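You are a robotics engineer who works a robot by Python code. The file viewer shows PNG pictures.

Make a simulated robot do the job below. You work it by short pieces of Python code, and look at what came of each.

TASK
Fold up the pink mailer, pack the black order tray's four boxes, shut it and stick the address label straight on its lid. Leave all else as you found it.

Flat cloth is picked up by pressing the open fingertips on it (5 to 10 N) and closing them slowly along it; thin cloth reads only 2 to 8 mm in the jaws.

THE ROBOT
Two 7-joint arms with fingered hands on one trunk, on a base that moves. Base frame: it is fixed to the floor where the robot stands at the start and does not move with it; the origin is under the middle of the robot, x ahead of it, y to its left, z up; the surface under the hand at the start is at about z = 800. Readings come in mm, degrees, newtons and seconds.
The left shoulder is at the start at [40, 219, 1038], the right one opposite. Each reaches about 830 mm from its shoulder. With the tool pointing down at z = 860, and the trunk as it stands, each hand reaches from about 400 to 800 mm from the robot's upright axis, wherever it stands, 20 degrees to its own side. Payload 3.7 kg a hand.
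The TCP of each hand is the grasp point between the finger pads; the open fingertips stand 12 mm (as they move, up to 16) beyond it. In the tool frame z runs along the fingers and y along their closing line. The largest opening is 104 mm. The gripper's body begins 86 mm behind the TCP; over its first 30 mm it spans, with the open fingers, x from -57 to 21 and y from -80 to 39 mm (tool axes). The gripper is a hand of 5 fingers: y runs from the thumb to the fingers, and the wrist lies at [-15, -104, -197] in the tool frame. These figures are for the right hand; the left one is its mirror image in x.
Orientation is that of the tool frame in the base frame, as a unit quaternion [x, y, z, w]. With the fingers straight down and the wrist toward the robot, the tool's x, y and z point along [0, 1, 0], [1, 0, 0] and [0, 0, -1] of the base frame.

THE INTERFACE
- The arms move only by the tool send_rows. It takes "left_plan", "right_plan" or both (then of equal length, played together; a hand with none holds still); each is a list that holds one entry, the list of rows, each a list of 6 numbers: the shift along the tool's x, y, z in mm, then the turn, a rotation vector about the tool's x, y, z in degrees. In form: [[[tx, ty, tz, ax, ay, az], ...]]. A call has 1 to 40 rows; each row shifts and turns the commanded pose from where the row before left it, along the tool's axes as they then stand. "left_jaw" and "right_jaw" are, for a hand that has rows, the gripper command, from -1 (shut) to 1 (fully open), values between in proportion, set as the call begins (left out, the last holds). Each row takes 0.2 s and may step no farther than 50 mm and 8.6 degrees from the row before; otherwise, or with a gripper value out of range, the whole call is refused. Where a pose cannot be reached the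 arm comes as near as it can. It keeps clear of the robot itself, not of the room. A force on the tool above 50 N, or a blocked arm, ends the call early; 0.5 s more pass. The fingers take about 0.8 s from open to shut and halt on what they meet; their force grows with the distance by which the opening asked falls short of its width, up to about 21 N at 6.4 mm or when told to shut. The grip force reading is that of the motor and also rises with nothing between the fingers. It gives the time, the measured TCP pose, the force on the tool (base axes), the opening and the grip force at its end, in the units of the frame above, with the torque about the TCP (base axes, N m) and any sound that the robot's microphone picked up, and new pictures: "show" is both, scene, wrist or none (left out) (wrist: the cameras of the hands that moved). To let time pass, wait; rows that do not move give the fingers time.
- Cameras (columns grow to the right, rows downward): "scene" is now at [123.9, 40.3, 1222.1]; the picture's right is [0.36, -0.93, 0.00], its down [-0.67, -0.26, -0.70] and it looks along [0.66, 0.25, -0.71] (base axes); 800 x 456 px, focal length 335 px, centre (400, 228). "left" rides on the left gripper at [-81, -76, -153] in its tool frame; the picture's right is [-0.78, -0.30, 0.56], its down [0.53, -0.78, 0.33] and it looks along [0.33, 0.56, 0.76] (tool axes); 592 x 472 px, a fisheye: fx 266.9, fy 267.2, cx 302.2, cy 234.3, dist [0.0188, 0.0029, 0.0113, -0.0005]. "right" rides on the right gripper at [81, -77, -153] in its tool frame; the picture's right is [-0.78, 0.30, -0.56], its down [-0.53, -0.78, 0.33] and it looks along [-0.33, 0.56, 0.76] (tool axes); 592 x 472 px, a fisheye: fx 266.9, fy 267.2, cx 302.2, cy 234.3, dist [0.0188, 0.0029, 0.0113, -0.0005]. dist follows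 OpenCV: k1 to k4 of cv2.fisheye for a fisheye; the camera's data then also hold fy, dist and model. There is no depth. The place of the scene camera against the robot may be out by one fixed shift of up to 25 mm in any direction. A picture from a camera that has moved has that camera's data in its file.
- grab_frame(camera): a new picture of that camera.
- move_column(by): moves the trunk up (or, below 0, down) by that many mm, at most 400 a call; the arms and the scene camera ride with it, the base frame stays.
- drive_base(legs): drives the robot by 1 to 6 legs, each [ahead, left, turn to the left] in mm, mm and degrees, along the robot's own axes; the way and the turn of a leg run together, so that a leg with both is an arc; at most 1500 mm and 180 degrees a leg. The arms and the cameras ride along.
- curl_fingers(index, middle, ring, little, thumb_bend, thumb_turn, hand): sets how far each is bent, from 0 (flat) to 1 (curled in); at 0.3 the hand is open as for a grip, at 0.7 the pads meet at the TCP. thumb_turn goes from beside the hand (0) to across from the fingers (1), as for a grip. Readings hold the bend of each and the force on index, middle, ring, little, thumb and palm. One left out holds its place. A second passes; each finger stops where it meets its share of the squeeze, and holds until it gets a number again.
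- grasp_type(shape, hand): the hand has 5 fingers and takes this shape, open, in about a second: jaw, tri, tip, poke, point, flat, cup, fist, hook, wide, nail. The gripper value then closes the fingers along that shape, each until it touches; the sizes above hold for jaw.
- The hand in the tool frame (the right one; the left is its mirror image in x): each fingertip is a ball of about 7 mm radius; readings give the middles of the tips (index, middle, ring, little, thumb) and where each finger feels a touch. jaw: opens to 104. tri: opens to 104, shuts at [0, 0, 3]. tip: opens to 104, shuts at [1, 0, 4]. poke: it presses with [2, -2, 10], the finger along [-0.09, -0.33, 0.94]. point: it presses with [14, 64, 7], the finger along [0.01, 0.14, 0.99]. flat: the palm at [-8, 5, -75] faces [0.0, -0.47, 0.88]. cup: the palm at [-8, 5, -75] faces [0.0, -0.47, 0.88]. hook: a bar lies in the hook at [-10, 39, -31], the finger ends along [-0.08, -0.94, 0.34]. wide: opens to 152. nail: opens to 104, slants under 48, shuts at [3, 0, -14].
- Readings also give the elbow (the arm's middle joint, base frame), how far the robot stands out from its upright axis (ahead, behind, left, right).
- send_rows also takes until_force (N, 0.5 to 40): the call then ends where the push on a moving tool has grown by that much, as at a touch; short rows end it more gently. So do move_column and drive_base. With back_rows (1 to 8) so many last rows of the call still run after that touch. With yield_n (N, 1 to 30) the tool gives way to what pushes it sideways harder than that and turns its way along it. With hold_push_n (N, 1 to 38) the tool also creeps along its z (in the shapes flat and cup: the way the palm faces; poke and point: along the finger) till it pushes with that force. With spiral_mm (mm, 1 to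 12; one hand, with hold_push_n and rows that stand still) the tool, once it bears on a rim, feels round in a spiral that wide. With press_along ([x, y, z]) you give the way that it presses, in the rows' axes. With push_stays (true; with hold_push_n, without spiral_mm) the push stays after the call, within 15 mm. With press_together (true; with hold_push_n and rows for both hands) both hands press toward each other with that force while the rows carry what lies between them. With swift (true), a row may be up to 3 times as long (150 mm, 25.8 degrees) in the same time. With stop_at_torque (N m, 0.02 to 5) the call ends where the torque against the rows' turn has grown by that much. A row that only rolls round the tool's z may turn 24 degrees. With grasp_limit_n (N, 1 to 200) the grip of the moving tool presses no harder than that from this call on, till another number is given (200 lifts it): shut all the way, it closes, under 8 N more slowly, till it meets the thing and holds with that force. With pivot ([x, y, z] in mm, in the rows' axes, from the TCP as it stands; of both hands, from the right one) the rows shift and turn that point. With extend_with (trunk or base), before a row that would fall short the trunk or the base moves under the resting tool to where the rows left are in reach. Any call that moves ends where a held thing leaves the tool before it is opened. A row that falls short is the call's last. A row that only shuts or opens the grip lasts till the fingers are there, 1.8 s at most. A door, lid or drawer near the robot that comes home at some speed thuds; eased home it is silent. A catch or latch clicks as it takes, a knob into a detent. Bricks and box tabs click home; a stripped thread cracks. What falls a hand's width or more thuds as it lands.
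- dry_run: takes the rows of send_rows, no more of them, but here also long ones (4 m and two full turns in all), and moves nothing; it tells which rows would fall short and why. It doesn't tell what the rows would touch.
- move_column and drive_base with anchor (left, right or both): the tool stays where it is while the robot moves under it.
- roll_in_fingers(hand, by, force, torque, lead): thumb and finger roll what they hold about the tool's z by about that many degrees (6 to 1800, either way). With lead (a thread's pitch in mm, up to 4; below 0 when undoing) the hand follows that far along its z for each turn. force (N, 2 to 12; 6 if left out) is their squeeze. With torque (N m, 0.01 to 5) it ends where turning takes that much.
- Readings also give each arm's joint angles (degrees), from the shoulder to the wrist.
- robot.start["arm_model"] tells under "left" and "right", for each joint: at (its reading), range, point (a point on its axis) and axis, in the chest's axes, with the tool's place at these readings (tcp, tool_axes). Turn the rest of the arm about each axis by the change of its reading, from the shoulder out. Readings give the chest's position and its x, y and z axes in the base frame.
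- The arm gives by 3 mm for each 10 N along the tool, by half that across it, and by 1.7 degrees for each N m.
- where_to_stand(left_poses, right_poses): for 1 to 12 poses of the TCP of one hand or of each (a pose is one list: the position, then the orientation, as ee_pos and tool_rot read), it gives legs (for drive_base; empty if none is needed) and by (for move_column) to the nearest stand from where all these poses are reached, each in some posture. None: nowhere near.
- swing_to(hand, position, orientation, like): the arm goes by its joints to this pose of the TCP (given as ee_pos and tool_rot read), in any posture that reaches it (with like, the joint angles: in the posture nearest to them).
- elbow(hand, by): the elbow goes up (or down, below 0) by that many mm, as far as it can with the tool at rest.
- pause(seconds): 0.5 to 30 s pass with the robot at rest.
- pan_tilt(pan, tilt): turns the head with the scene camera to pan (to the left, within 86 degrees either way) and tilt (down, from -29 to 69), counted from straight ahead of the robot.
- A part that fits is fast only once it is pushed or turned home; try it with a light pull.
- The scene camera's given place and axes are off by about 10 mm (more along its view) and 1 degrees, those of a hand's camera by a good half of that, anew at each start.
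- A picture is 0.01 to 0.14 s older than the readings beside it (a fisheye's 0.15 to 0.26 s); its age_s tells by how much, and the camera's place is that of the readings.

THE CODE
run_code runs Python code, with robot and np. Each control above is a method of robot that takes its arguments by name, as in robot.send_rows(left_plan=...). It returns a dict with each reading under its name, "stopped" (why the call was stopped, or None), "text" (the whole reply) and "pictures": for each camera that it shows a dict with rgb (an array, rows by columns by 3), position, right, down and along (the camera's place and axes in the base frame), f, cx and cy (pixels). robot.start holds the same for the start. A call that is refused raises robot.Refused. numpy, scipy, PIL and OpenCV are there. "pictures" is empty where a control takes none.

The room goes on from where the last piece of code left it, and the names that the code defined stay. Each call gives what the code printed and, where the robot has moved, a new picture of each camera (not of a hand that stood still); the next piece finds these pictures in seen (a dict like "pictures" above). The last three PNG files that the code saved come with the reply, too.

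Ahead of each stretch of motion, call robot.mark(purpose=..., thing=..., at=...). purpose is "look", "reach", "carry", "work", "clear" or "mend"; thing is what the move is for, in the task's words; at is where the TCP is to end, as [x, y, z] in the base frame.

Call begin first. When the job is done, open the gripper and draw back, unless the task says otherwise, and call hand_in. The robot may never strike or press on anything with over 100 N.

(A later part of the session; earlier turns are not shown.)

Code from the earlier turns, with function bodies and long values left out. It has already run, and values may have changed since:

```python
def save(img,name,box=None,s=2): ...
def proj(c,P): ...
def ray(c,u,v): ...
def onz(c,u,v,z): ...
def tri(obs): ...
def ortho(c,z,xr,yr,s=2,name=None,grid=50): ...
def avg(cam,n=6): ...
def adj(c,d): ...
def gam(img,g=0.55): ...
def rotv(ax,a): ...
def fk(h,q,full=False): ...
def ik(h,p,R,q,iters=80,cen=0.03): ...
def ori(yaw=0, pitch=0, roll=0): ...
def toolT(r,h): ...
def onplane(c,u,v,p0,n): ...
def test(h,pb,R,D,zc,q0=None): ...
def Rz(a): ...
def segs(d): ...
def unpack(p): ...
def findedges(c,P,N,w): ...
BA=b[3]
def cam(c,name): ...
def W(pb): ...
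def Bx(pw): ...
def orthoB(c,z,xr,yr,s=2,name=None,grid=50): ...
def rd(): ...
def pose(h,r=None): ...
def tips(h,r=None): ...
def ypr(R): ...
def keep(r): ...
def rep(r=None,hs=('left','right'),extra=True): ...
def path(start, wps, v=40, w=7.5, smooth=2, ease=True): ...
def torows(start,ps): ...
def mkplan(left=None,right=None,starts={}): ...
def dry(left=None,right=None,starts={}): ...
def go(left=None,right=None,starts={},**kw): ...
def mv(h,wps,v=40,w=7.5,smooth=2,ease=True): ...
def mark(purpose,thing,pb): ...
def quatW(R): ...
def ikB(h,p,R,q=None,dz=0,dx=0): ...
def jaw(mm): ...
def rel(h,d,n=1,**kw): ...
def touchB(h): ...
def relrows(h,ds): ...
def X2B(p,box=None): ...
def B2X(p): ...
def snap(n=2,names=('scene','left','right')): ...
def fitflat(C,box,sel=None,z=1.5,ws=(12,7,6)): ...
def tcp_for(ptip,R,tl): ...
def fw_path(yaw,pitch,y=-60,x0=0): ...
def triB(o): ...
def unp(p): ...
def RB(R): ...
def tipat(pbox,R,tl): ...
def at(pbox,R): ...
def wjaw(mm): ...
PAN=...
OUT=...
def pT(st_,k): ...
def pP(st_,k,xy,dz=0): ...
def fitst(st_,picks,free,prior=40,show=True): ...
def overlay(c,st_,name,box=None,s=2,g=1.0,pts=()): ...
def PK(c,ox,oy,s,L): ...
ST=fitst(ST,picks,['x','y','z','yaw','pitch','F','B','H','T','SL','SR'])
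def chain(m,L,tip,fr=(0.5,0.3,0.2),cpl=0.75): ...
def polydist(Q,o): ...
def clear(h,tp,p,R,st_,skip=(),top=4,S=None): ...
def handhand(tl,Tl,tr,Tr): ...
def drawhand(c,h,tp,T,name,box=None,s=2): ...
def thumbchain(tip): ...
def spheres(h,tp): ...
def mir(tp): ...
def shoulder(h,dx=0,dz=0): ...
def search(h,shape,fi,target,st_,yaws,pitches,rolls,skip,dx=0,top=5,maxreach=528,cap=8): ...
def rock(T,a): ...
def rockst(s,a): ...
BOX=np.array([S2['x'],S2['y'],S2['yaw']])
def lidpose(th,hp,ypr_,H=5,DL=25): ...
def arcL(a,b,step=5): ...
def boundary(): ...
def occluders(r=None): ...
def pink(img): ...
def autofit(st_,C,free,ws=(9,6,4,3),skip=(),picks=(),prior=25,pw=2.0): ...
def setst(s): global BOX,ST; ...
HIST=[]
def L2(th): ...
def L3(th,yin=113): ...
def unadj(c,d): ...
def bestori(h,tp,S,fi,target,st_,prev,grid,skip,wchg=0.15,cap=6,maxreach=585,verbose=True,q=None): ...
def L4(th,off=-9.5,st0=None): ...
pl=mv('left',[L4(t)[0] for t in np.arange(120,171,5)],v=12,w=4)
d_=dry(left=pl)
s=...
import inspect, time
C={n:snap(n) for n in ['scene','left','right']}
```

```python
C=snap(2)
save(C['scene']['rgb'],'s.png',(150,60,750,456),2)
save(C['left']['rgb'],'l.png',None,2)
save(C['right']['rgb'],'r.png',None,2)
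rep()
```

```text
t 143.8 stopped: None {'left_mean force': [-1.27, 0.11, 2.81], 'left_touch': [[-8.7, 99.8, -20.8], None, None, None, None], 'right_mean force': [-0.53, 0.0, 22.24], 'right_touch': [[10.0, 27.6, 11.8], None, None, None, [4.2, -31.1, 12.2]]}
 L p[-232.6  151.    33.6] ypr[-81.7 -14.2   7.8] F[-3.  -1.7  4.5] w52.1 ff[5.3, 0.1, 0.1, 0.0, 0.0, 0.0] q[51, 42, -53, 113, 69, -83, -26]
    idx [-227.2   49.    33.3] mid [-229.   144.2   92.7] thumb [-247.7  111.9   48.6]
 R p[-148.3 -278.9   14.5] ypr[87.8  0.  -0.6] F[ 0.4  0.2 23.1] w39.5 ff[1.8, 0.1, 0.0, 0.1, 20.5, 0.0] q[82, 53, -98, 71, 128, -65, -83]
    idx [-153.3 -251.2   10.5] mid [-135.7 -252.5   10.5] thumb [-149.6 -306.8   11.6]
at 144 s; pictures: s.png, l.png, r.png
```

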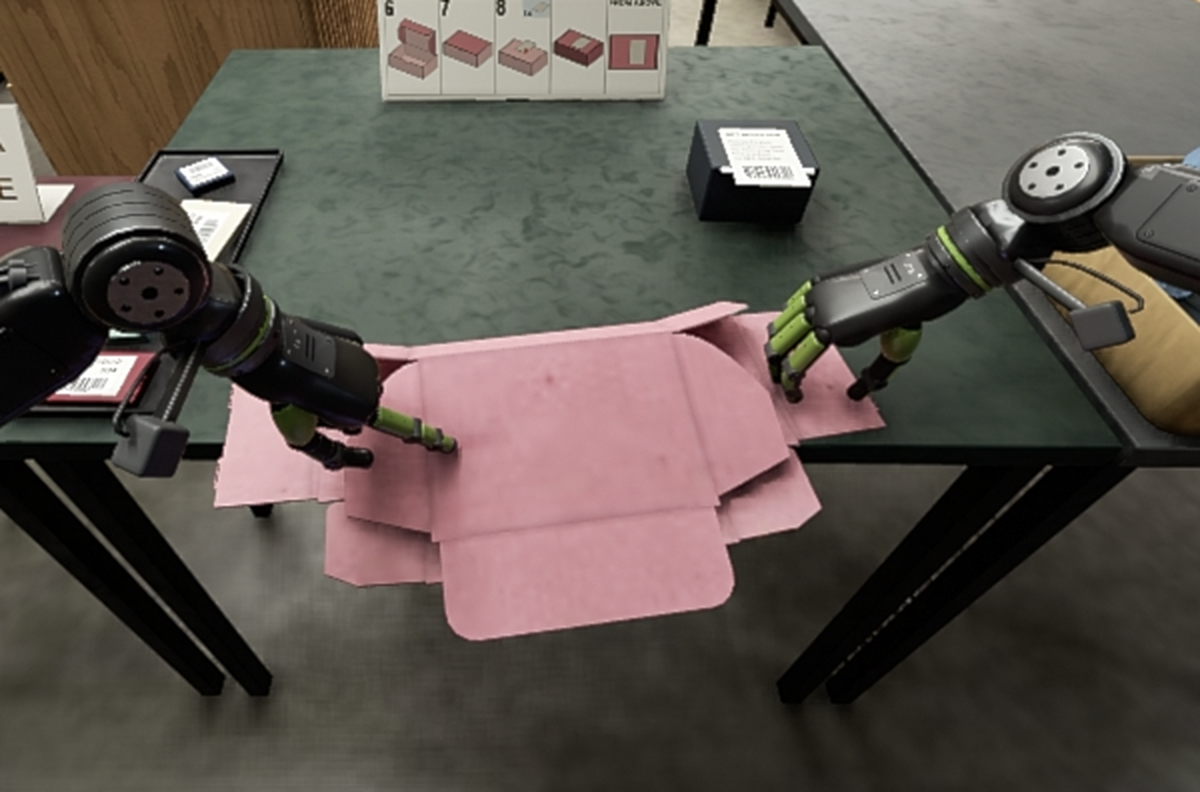

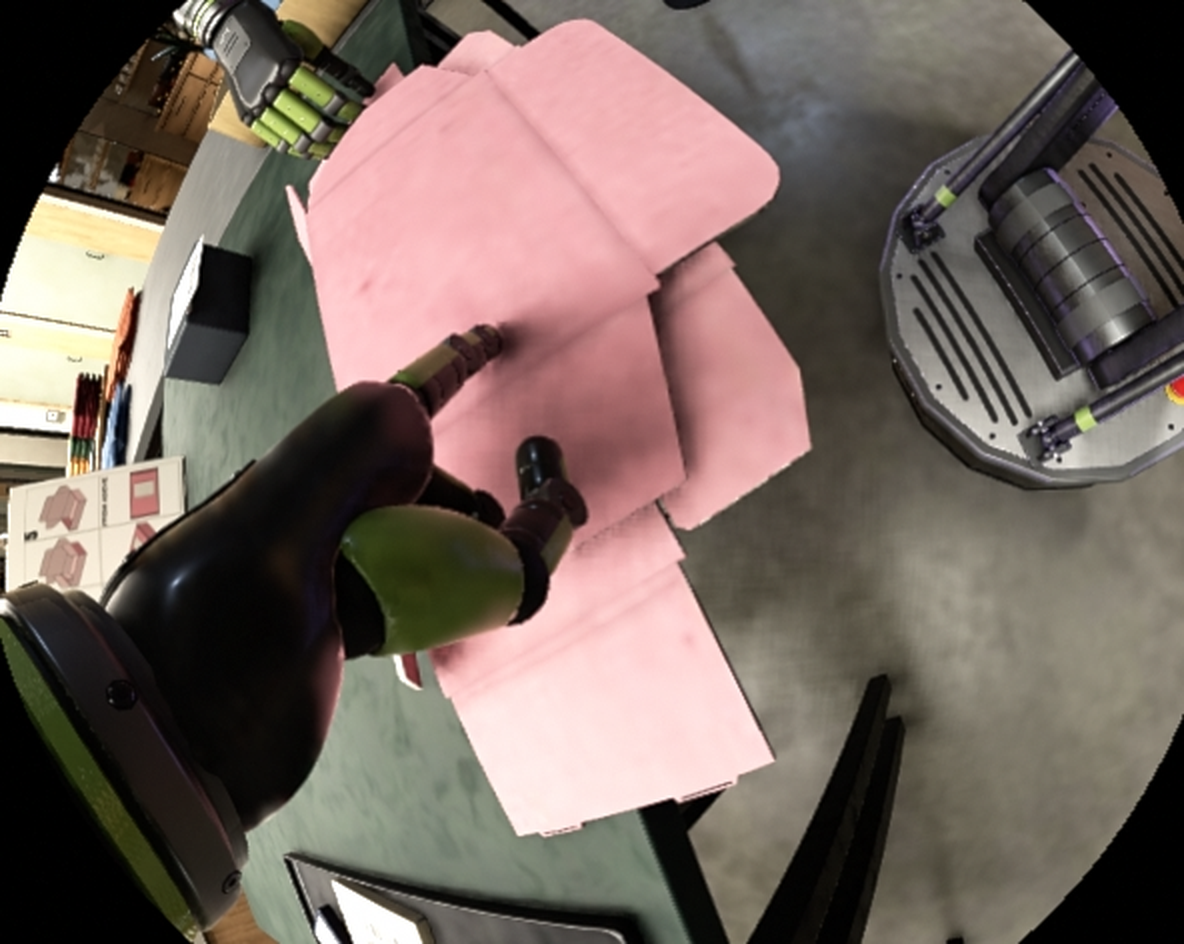

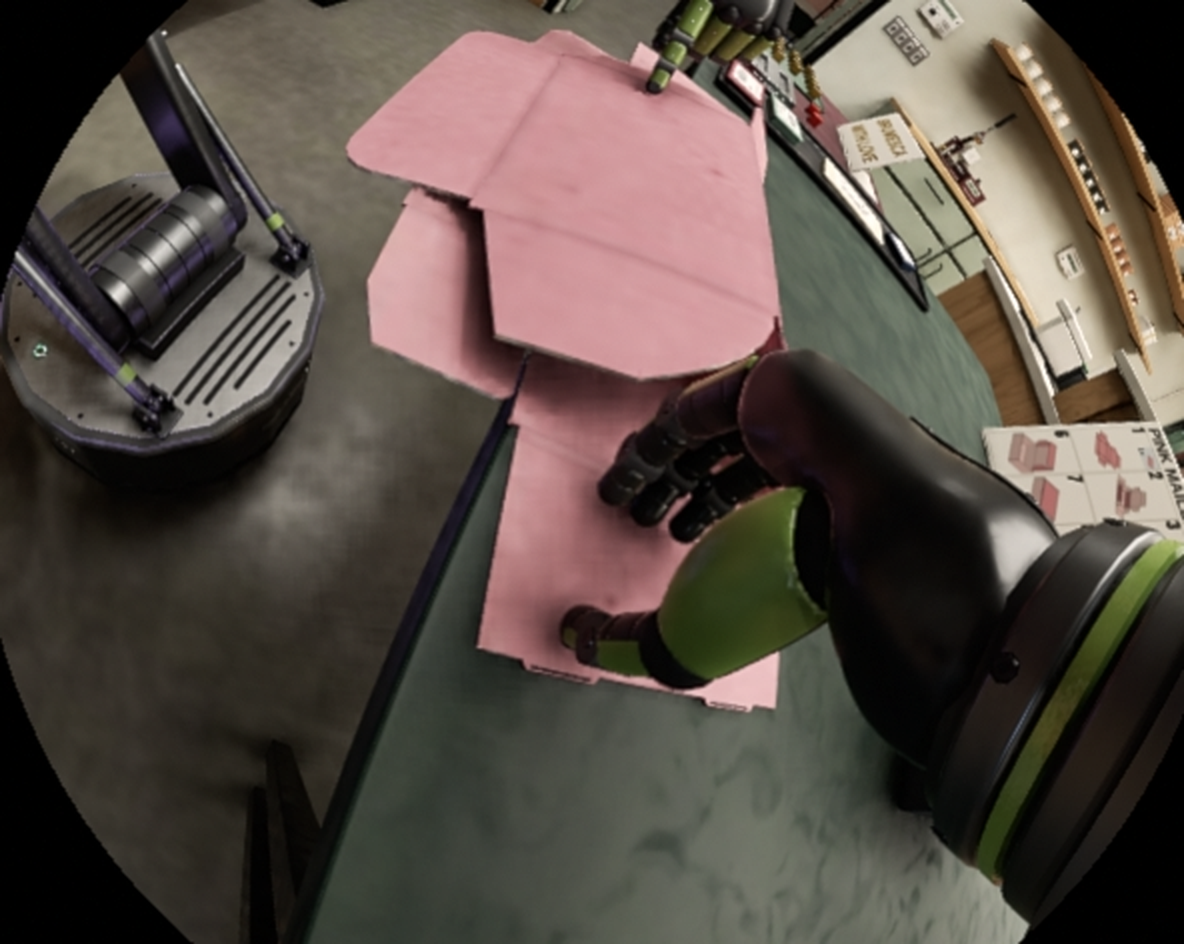

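```python
st=dict(ST); st.update(B=125,H=65,T=0)
try:
    st2=autofit(st,C,['B','H','T','DL','DR','EBL','EBR'])
    print({k:round(float(v),1) for k,v in st2.items()})
except Exception as e:
    print('ERR',e); st2=st
overlay(C['scene'],st2,'s.png',(230,170,650,400),3)
overlay(C['right'],st2,'r.png',None,2)
overlay(C['left'],st2,'l.png',None,2)
```

```text
{'B': (132.4, 1.3), 'H': (57.3, 0.9), 'T': (9.8, 2.0), 'DL': (15.0, 25.0), 'DR': (10.2, 2.3), 'EBL': (0.3, 1.5), 'EBR': (-4.3, 2.4)} [69, 45, 52] med 0.58
{'x': -148.7, 'y': -34.6, 'z': 2.0, 'yaw': 8.5, 'pitch': 0.0, 'roll': 0.0, 'F': 0.2, 'B': 132.4, 'H': 57.3, 'T': 9.8, 'EFL': 0.0, 'EBL': 0.3, 'DL': 15.0, 'SL': 0.0, 'UL': 0.0, 'IL': 0.0, 'EFR': 0.0, 'EBR': -4.3, 'DR': 10.2, 'SR': 0.0, 'UR': 0.0, 'IR': 0.0}
at 144 s; pictures: s.png, r.png, l.png
```

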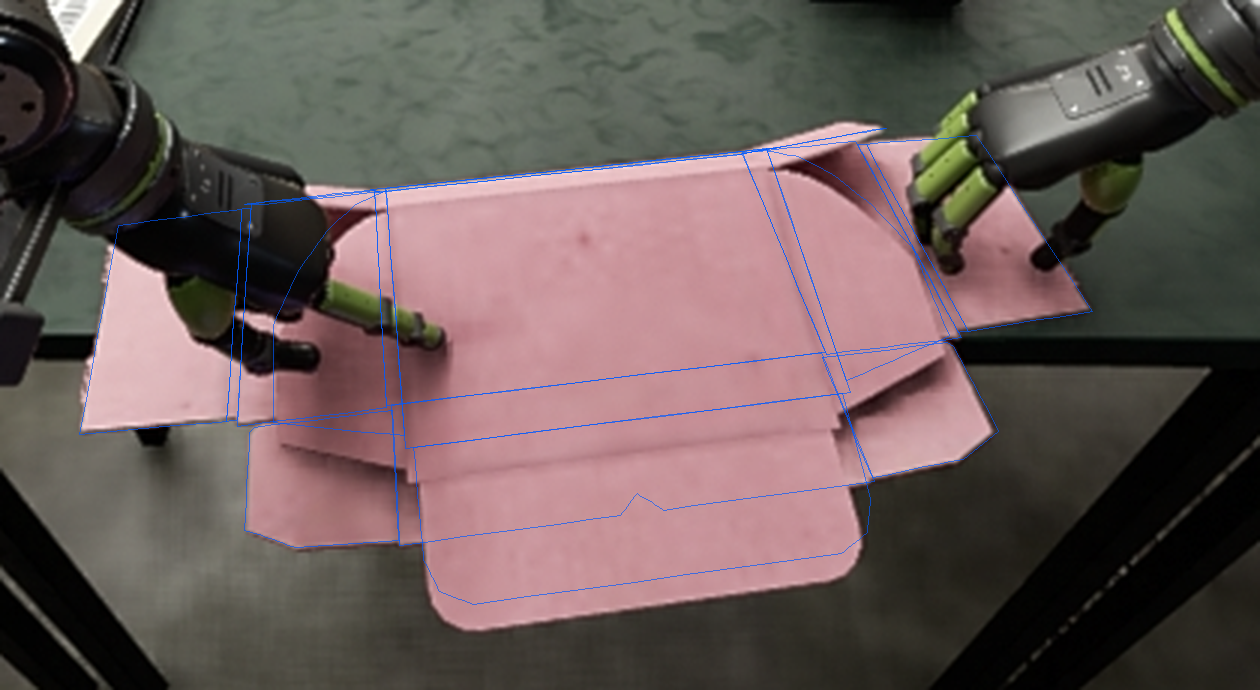

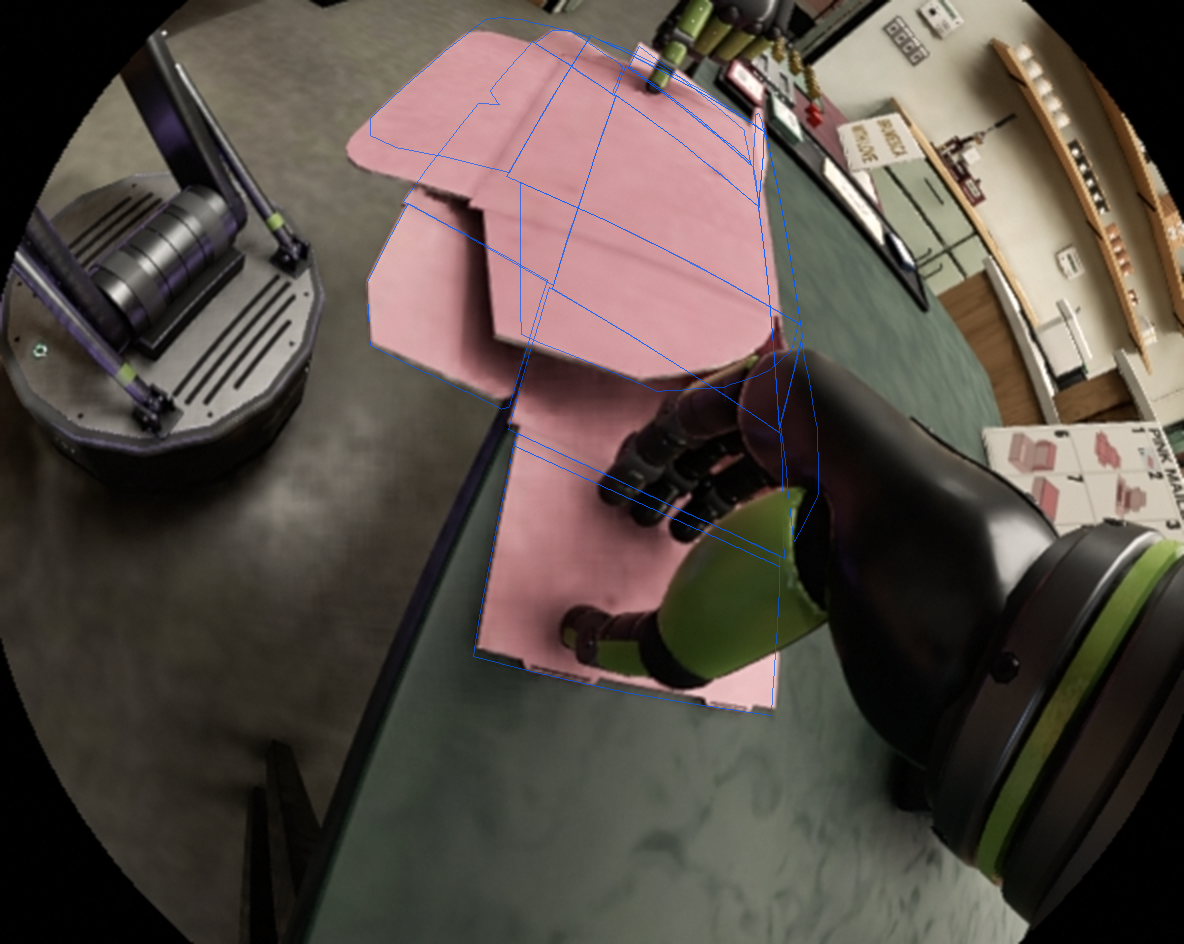

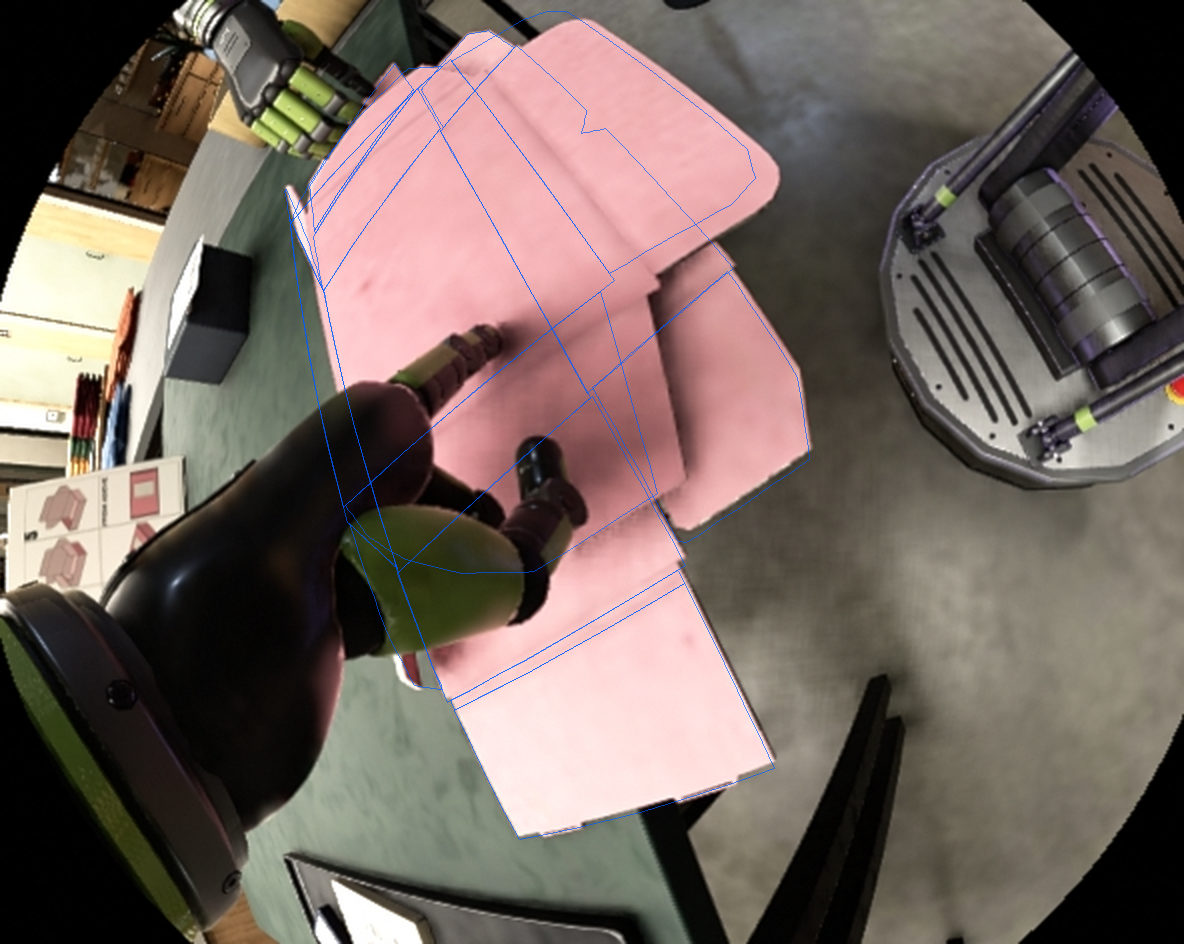

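```python
print(OUT); print(PAN)
picks=PK(C['scene'],230,170,3,[('H',(313.3,113),(408,482)),('H',(313.3,-113),(838,428)),('H',(159.3,-113),(772,168))])+PK(C['right'],0,0,2,[('H',(313.3,-113),(470,207))])+PK(C['left'],0,0,2,[('H',(313.3,113),(657,288))])
st=dict(ST); st.update(B=145,H=45,T=0)
st=fitst(st,picks,['B','H'])
st2=autofit(st,C,['B','H','T','DL','DR','EBL','EBR'],picks=picks)
overlay(C['scene'],st2,'s.png',(230,170,650,400),3)
overlay(C['right'],st2,'r.png',None,2)
```

```text
{'base': [(-80, -123.5), (80, -123.5), (80, 123.5), (-80, 123.5)], 'F': [(-80, -121), (-158.8, -121), (-158.8, -11), (-148.5, 0), (-158.8, 11), (-158.8, 121), (-80, 121)], 'B': [(80, -121), (159.3, -121), (159.3, 121), (80, 121)], 'H': [(159.3, -113), (313.3, -113), (313.3, 113), (159.3, 113)], 'T': [(313.3, -109), (365, -109), (380, -103), (387.3, -88), (387.3, 88), (380, 103), (365, 109), (313.3, 109)], 'EBL': [(83.3, 120.5), (83.3, 194), (86, 196.5), (140.5, 196.5), (153, 171), (156.5, 120.5)], 'EFL': [(-83.3, 120.5), (-83.3, 194), (-86, 196.5), (-140.5, 196.5), (-153, 171), (-156.5, 120.5)], 'DL': [(161, 113), (165, 132), (178, 150), (200, 168), (229, 182.8), (284.5, 182.8), (307, 113)], 'SL': [(-81.3, 123.5), (-81.3, 203.3), (81.3, 203.3), (81.3, 123.5)], 'UL': [(-77.5, 203.3), (-77.5, 209), (77.5, 209), (77.5, 203.3)], 'IL': [(-77.5, 209), (-74.5, 286.4), (74.5, 286.4), (77.5, 209)], 'EBR': [(83.3, -120.5), (83.3, -194), (86, -196.5), (140.5, -196.5), (153, -171), (156.5, -120.5)], 'EFR': [(-83.3, -120.5), (-83.3, -194), (-86, -196.5), (-140.5, -196.5), (-153, -171), (-156.5, -120.5)], 'DR': [(161, -113), (165, -132), (178, -150), (200, -168), (229, -182.8), (284.5, -182.8), (307, -113)], 'SR': [(-81.3, -123.5), (-81.3, -203.3), (81.3, -203.3), (81.3, -123.5)], 'UR': [(-77.5, -203.3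), (-77.5, -209), (77.5, -209), (77.5, -203.3)], 'IR': [(-77.5, -209), (-74.5, -286.4), (74.5, -286.4), (77.5, -209)]}
{'base': (None, None, None), 'F': ('base', (-80, 0), (0, 1)), 'B': ('base', (80, 0), (0, -1)), 'H': ('B', (159.3, 0), (0, -1)), 'T': ('H', (313.3, 0), (0, -1)), 'EFL': ('F', (0, 120.5), (1, 0)), 'EBL': ('B', (0, 120.5), (1, 0)), 'DL': ('H', (0, 113), (1, 0)), 'SL': ('base', (0, 123.5), (1, 0)), 'UL': ('SL', (0, 203.3), (1, 0)), 'IL': ('UL', (0, 209), (1, 0)), 'EFR': ('F', (0, -120.5), (-1, 0)), 'EBR': ('B', (0, -120.5), (-1, 0)), 'DR': ('H', (0, -113), (-1, 0)), 'SR': ('base', (0, -123.5), (-1, 0)), 'UR': ('SR', (0, -203.3), (-1, 0)), 'IR': ('UR', (0, -209), (-1, 0))}
{'B': 142.0, 'H': 52.7} res [0.8 2.2 1.5 0.7 1.7]
{'B': (140.7, 0.2), 'H': (55.7, 0.5), 'T': (-5.2, 1.7), 'DL': (15.0, 25.0), 'DR': (-2.8, 1.6), 'EBL': (1.6, 0.5), 'EBR': (7.6, 2.9)} [97, 63, 72] med 0.6
at 144 s; pictures: s.png, r.png
```

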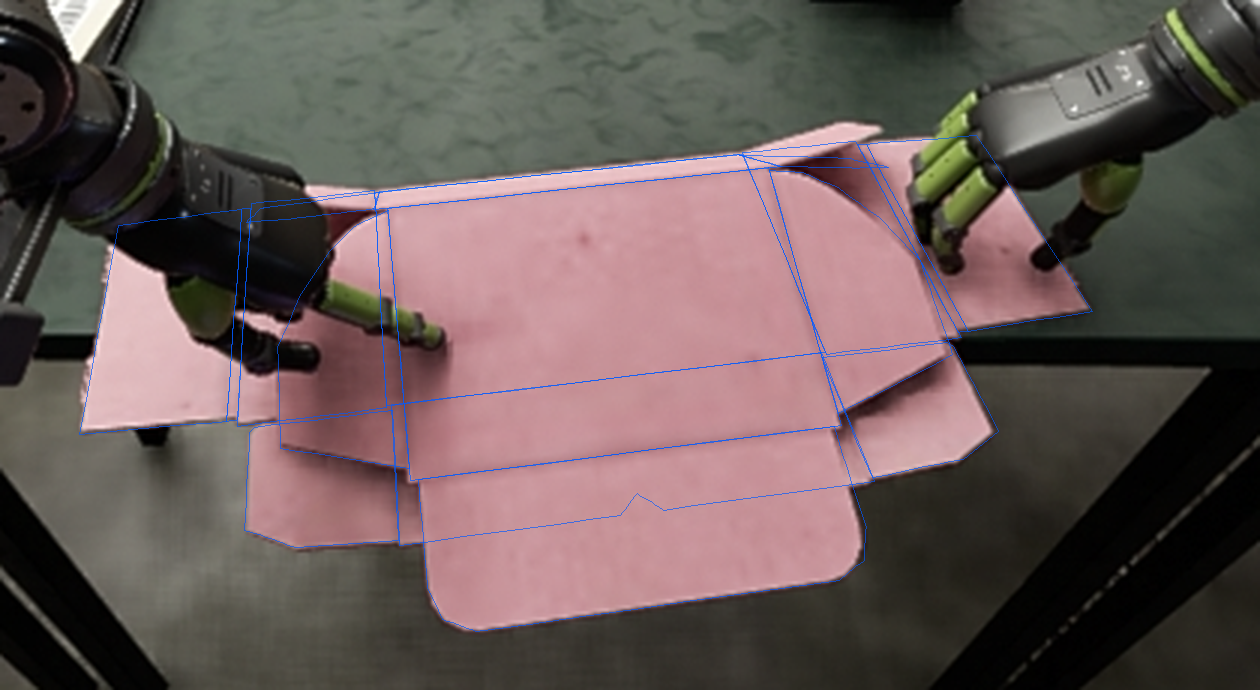

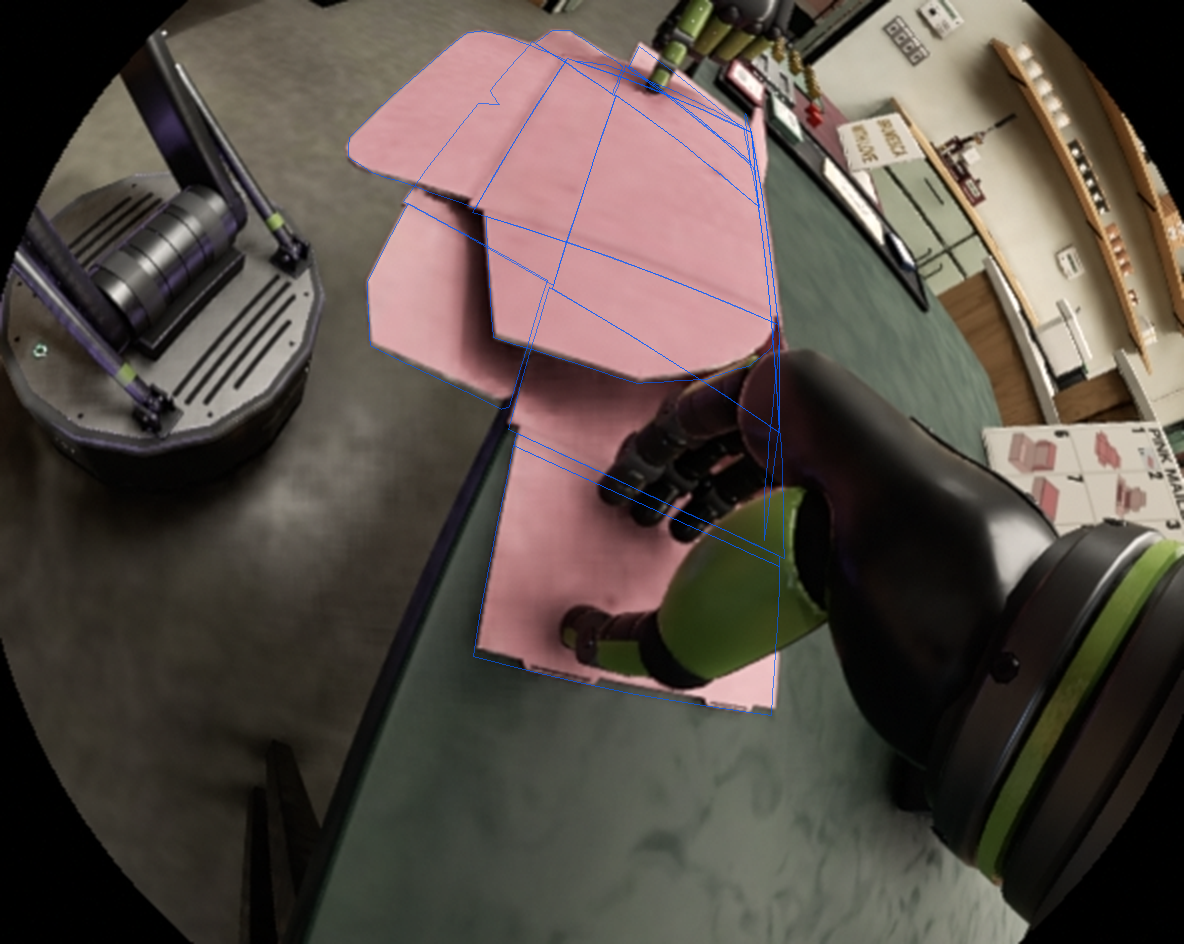

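```python
picks2=PK(C['scene'],230,170,3,[('EBR',(140.5,-196.5),(882,130)),('EBR',(83.3,-194),(838,123))])
for e in (-15,-30):
    s3=dict(st2,EBR=e,EBL=e)
    print(e,[ ((proj(C['scene'],W(pP(s3,'EBR',xy)))-[230,170])*3).round(0) for xy in [(83.3,-194),(140.5,-196.5),(153,-171),(156.5,-120.5)]])
    print(e,[ ((proj(C['left'],W(pP(s3,'EBL',xy))))*2).round(0) for xy in [(83.3,194),(140.5,196.5),(153,171),(156.5,120.5)]])
s3=dict(st2,EBR=-25,EBL=-25)
overlay(C['scene'],s3,'s.png',(440,190,580,270),8)
overlay(C['left'],s3,'l.png',(120,60,260,370),4)
save(C['right']['rgb'],'r.png',(330,20,440,220),5)
```

```text
-15 [array([840., 116.]), array([883., 120.]), array([854., 136.]), array([779., 166.])]
-15 [array([407., 694.]), array([388., 689.]), array([378., 627.]), array([372., 516.])]
-30 [array([828.,  91.]), array([870.,  91.]), array([845., 117.]), array([779., 166.])]
-30 [array([373., 692.]), array([345., 686.]), array([349., 625.]), array([372., 516.])]
at 144 s; pictures: s.png, l.png, r.png
```

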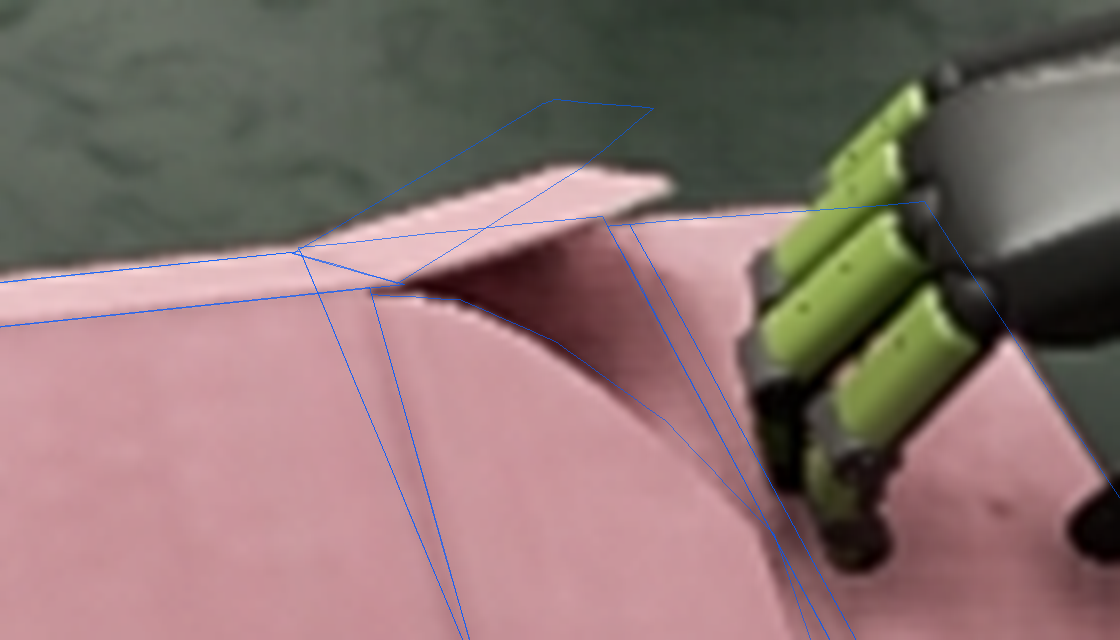

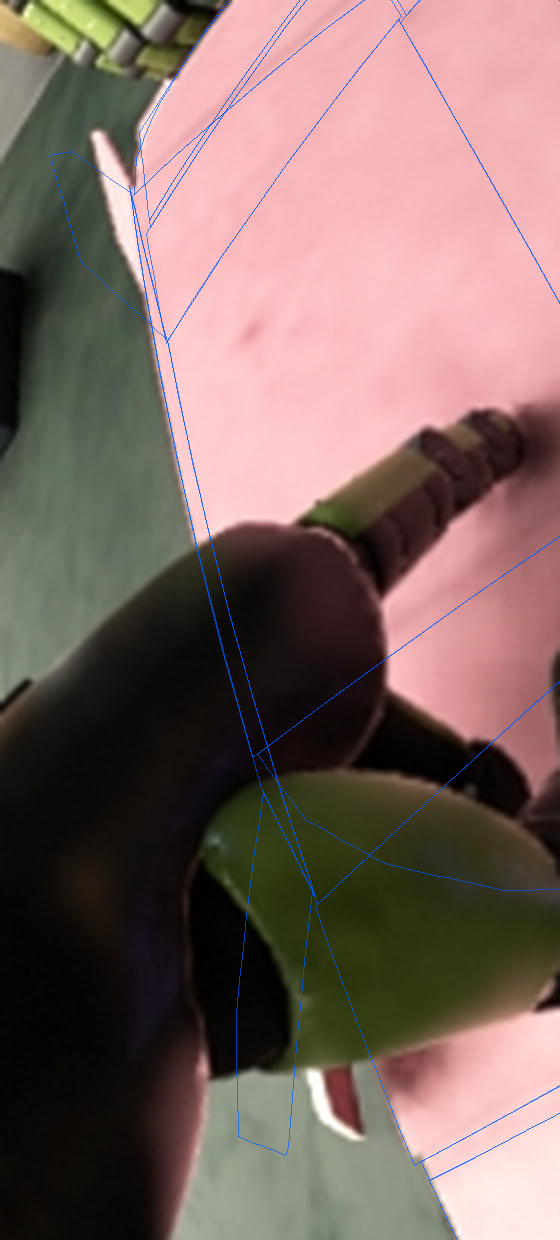

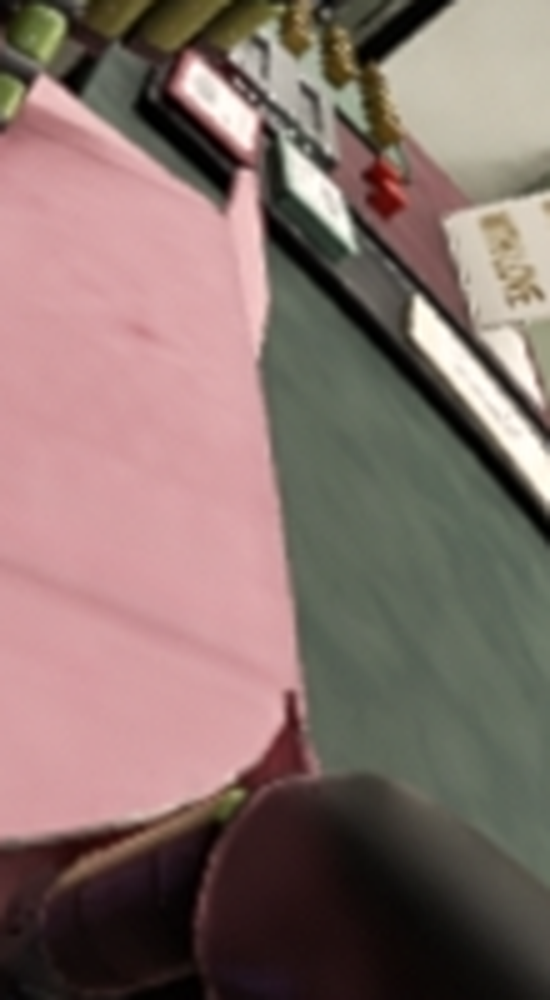

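```python
setst(dict(st2,EBR=-11,EBL=-11,DL=0))
mark('work','pink mailer back wall: hold the crease',pose('left')[0])
for i in range(3):
    r=keep(robot.pause(seconds=6)); 
    print(r.get('time'),[ (k,r[k]) for k in r if 'left' in k and ('force' in k)])
rep()
```

```text
None [('left_wrist_force', [-3.1, -0.2, 2.8]), ('left_mean force', [-0.93, -0.22, 2.67]), ('left_finger_force', 1.7), ('left_finger forces', [3.3, 0.0, 0.0, 0.1, 0.1, 0.0])]
None [('left_wrist_force', [-1.0, 0.7, 2.0]), ('left_mean force', [-0.53, -0.22, 2.06]), ('left_finger_force', 0.6), ('left_finger forces', [2.1, 0.1, 0.1, 0.0, 0.0, 0.0])]
None [('left_wrist_force', [-0.4, 1.0, 1.6]), ('left_mean force', [-0.52, -0.18, 1.91]), ('left_finger_force', 0.9), ('left_finger forces', [1.3, 0.1, 0.1, 0.1, 0.1, 0.0])]
t 162.0 stopped: None {'left_mean force': [-0.52, -0.18, 1.91], 'left_touch': [[-17.5, 100.2, -23.9], None, None, None, None], 'right_mean force': [-1.1, 0.0, 22.46], 'right_touch': [[10.1, 28.0, 12.2], None, None, None, [5.0, -31.8, 10.3]]}
 L p[-232.4  152.7   31. ] ypr[-81.1 -14.7   7.8] F[-0.5  0.9  1.6] w53.4 ff[1.3, 0.1, 0.1, 0.1, 0.1, 0.0] q[51, 42, -54, 112, 69, -83, -25]
    idx [-235.4   47.4   31.8] mid [-228.6  145.5   90. ] thumb [-247.1  113.4   45.7]
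 R p[-149.  -277.8   15.6] ypr[87.7  0.4 -0.3] F[-1.5 -0.4 22.1] w41.5 ff[4.5, 0.0, 0.0, 0.0, 17.4, 0.0] q[82, 53, -98, 71, 129, -66, -83]
    idx [-153.4 -250.6   11.2] mid [-136.5 -251.4   11.7] thumb [-150.4 -305.6   11.9]
at 162 s; pictures: scene
```

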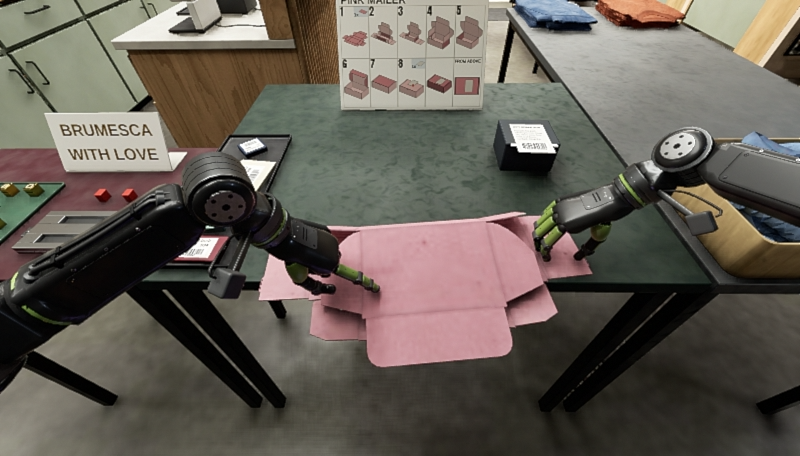

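```python
for i in range(2):
    r=keep(robot.pause(seconds=8)); 
    print([ (k,r[k]) for k in r if 'left' in k and ('force' in k)])
rep()
C=snap(2)
st2=autofit(ST,C,['x','y','yaw','B','H','T','DR','EBL','EBR'])
overlay(C['scene'],st2,'s.png',(230,170,650,400),3)
overlay(C['left'],st2,'l.png',None,2)
```

```text
[('left_wrist_force', [0.9, -0.2, 1.7]), ('left_mean force', [-0.6, -0.08, 1.74]), ('left_finger_force', 0.5), ('left_finger forces', [1.1, 0.0, 0.1, 0.0, 0.1, 0.0])]
[('left_wrist_force', [0.5, -0.3, 2.0]), ('left_mean force', [-0.77, -0.17, 1.81]), ('left_finger_force', 1.3), ('left_finger forces', [2.3, 0.1, 0.0, 0.0, 0.0, 0.0])]
t 178.0 stopped: None {'left_mean force': [-0.77, -0.17, 1.81], 'left_touch': [[-17.5, 97.4, -17.7], None, None, None, None], 'right_mean force': [-1.38, -0.11, 22.42], 'right_touch': [[10.6, 28.5, 12.0], None, None, None, [4.1, -31.4, 12.0]]}
 L p[-233.2  153.1   33.2] ypr[-81.1 -14.7   7.9] F[ 0.5 -0.2  2. ] w49.3 ff[2.3, 0.1, 0.0, 0.0, 0.0, 0.0] q[51, 42, -53, 112, 69, -83, -25]
    idx [-235.6   53.4   28.4] mid [-229.5  145.9   92.2] thumb [-247.9  113.8   47.9]
 R p[-150.7 -278.5   15.1] ypr[87.8  0.2 -0.2] F[-3.1  0.3 22.6] w40.1 ff[3.2, 0.0, 0.1, 0.1, 19.6, 0.1] q[82, 53, -98, 71, 128, -66, -83]
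    idx [-155.1 -251.4   10.7] mid [-138.3 -252.3   12.1] thumb [-151.7 -305.9   11.2]
{'x': (-135.2, 0.2), 'y': (-34.4, 0.3), 'yaw': (5.3, 0.0), 'B': (139.2, 0.3), 'H': (56.1, 0.5), 'T': (-5.9, 1.9), 'DR': (-2.1, 1.0), 'EBL': (4.2, 2.0), 'EBR': (-6.1, 0.7)} [97, 83, 83] med 0.6
at 178 s; pictures: scene, left, s.png, l.png
```

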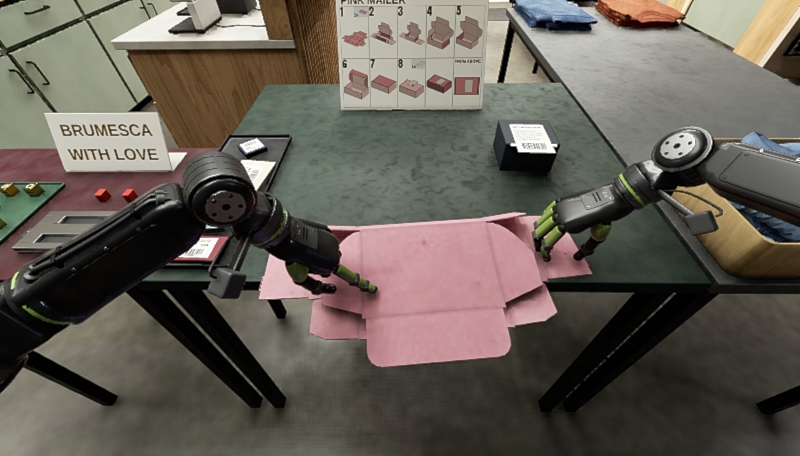

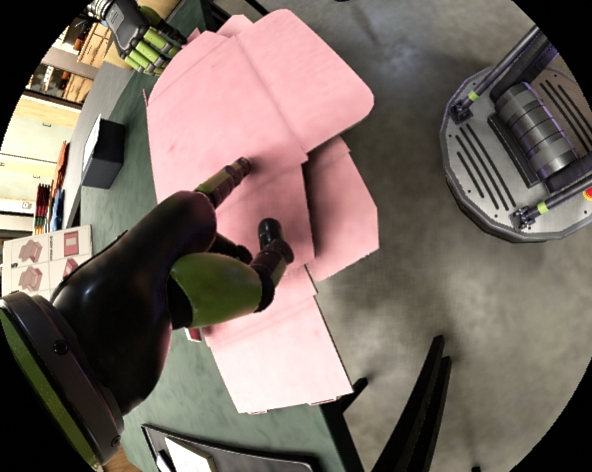

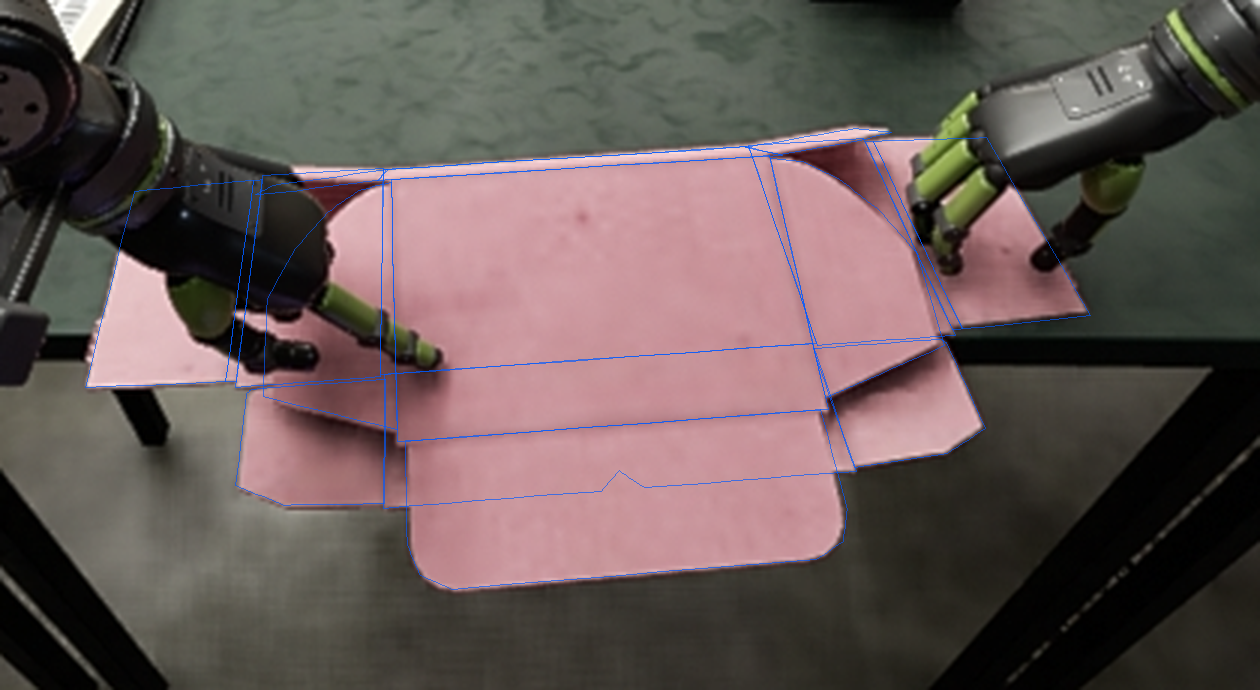

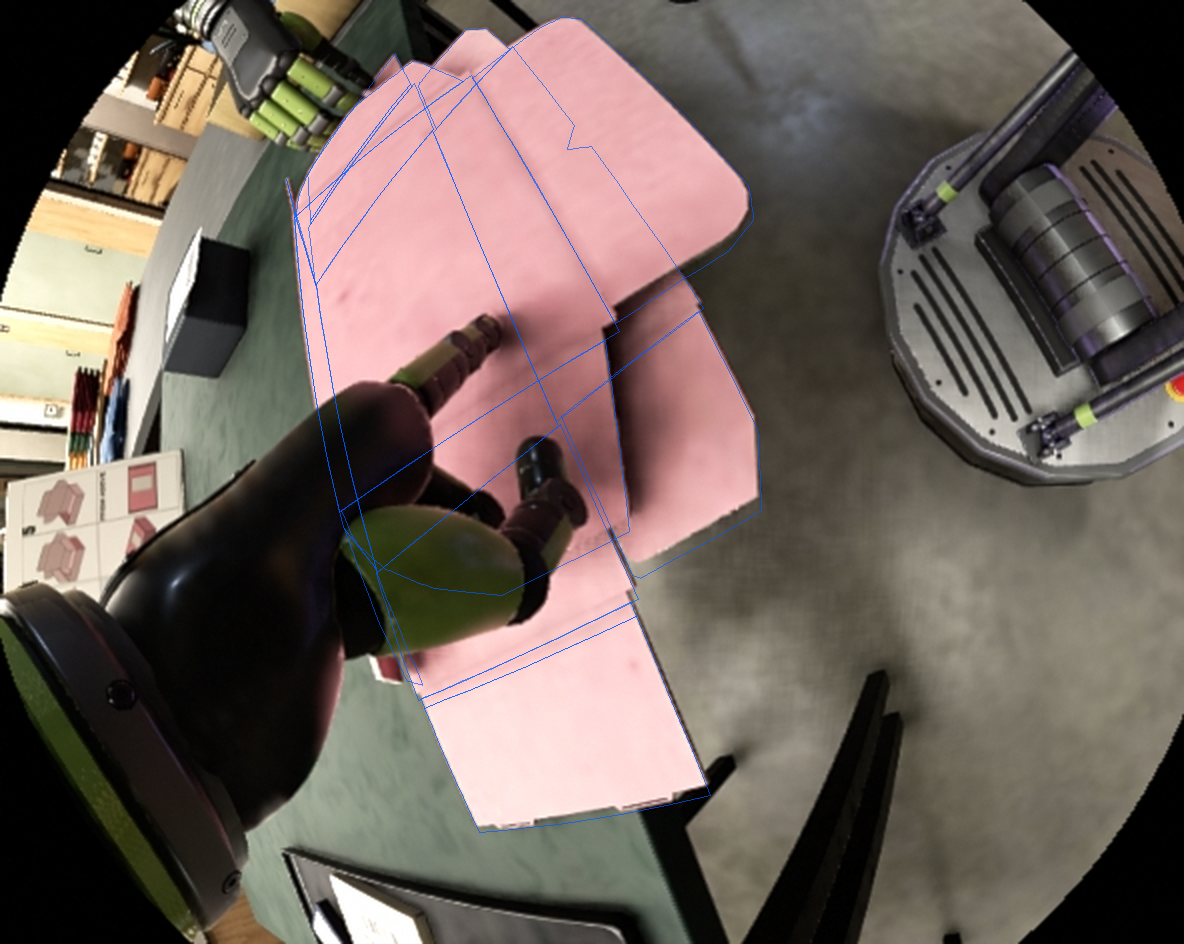

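```python
setst(st2)
P=mv('left',[((-238,190,85),ori(-76,-8,5)),((-265,285,135),ori(-45,8,0))],v=42,w=7.5)
print(len(P)); print(dry(left=P))
mark('clear','pink mailer lid',P[-1][0])
go(left=P); rep()
fr=[]
for i in range(3):
    fr.append(snap(1,('scene',))['scene']); keep(robot.pause(seconds=[2,3,6][i]))
C=snap(2)
save(np.hstack([f['rgb'][0:400,230:650] for f in fr]),'seq.png',None,1)
save(C['left']['rgb'],'l.png',None,2)
save(C['right']['rgb'],'r.png',None,2)
```

```text
8
dry: every row is in reach
left fingertips at the last pose, as now bent (base frame): [[313.0, 512.0, 970.0], [271.0, 613.0, 991.0], [281.0, 625.0, 994.0], [290.0, 633.0, 999.0], [274.0, 563.0, 964.0]]
{'stopped': None, 'text': 'every row is in reach\nleft fingertips at the last pose, as now bent (base frame): [[313.0, 512.0, 970.0], [271.0, 613.0, 991.0], [281.0, 625.0, 994.0], [290.0, 633.0, 999.0], [274.0, 563.0, 964.0]]', 'every row is in reach': '', 'left fingertips at the last pose, as now bent (base frame)': [[313.0, 512.0, 970.0], [271.0, 613.0, 991.0], [281.0, 625.0, 994.0], [290.0, 633.0, 999.0], [274.0, 563.0, 964.0]], 'pictures': {}}
t 180.8 stopped: None {'right_touch': [[9.4, 28.0, 12.3], None, None, None, [4.3, -30.7, 11.6]]}
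 L p[-261.4  286.9  136.9] ypr[-45.    7.8   0.3] F[-0.5  0.2  0.1] w50.5 ff[0.1, 0.0, 0.0, 0.0, 0.0, 0.0] q[28, 87, -26, 125, 97, -49, -12]
    idx [-205.   213.6  174.4] mid [-264.9  304.9  193.6] thumb [-255.3  254.6  166.9]
 R p[-150.7 -278.2   14.9] ypr[87.9  0.4 -0.3] F[-2.2 -0.4 20.8] w40.6 ff[3.2, 0.1, 0.1, 0.1, 18.0, 0.0] q[82, 53, -98, 71, 129, -66, -83]
    idx [-155.2 -251.1   10.5] mid [-138.4 -252.    12. ] thumb [-151.7 -305.5   10.9]
at 192 s; pictures: scene, left, seq.png, l.png, r.png
```

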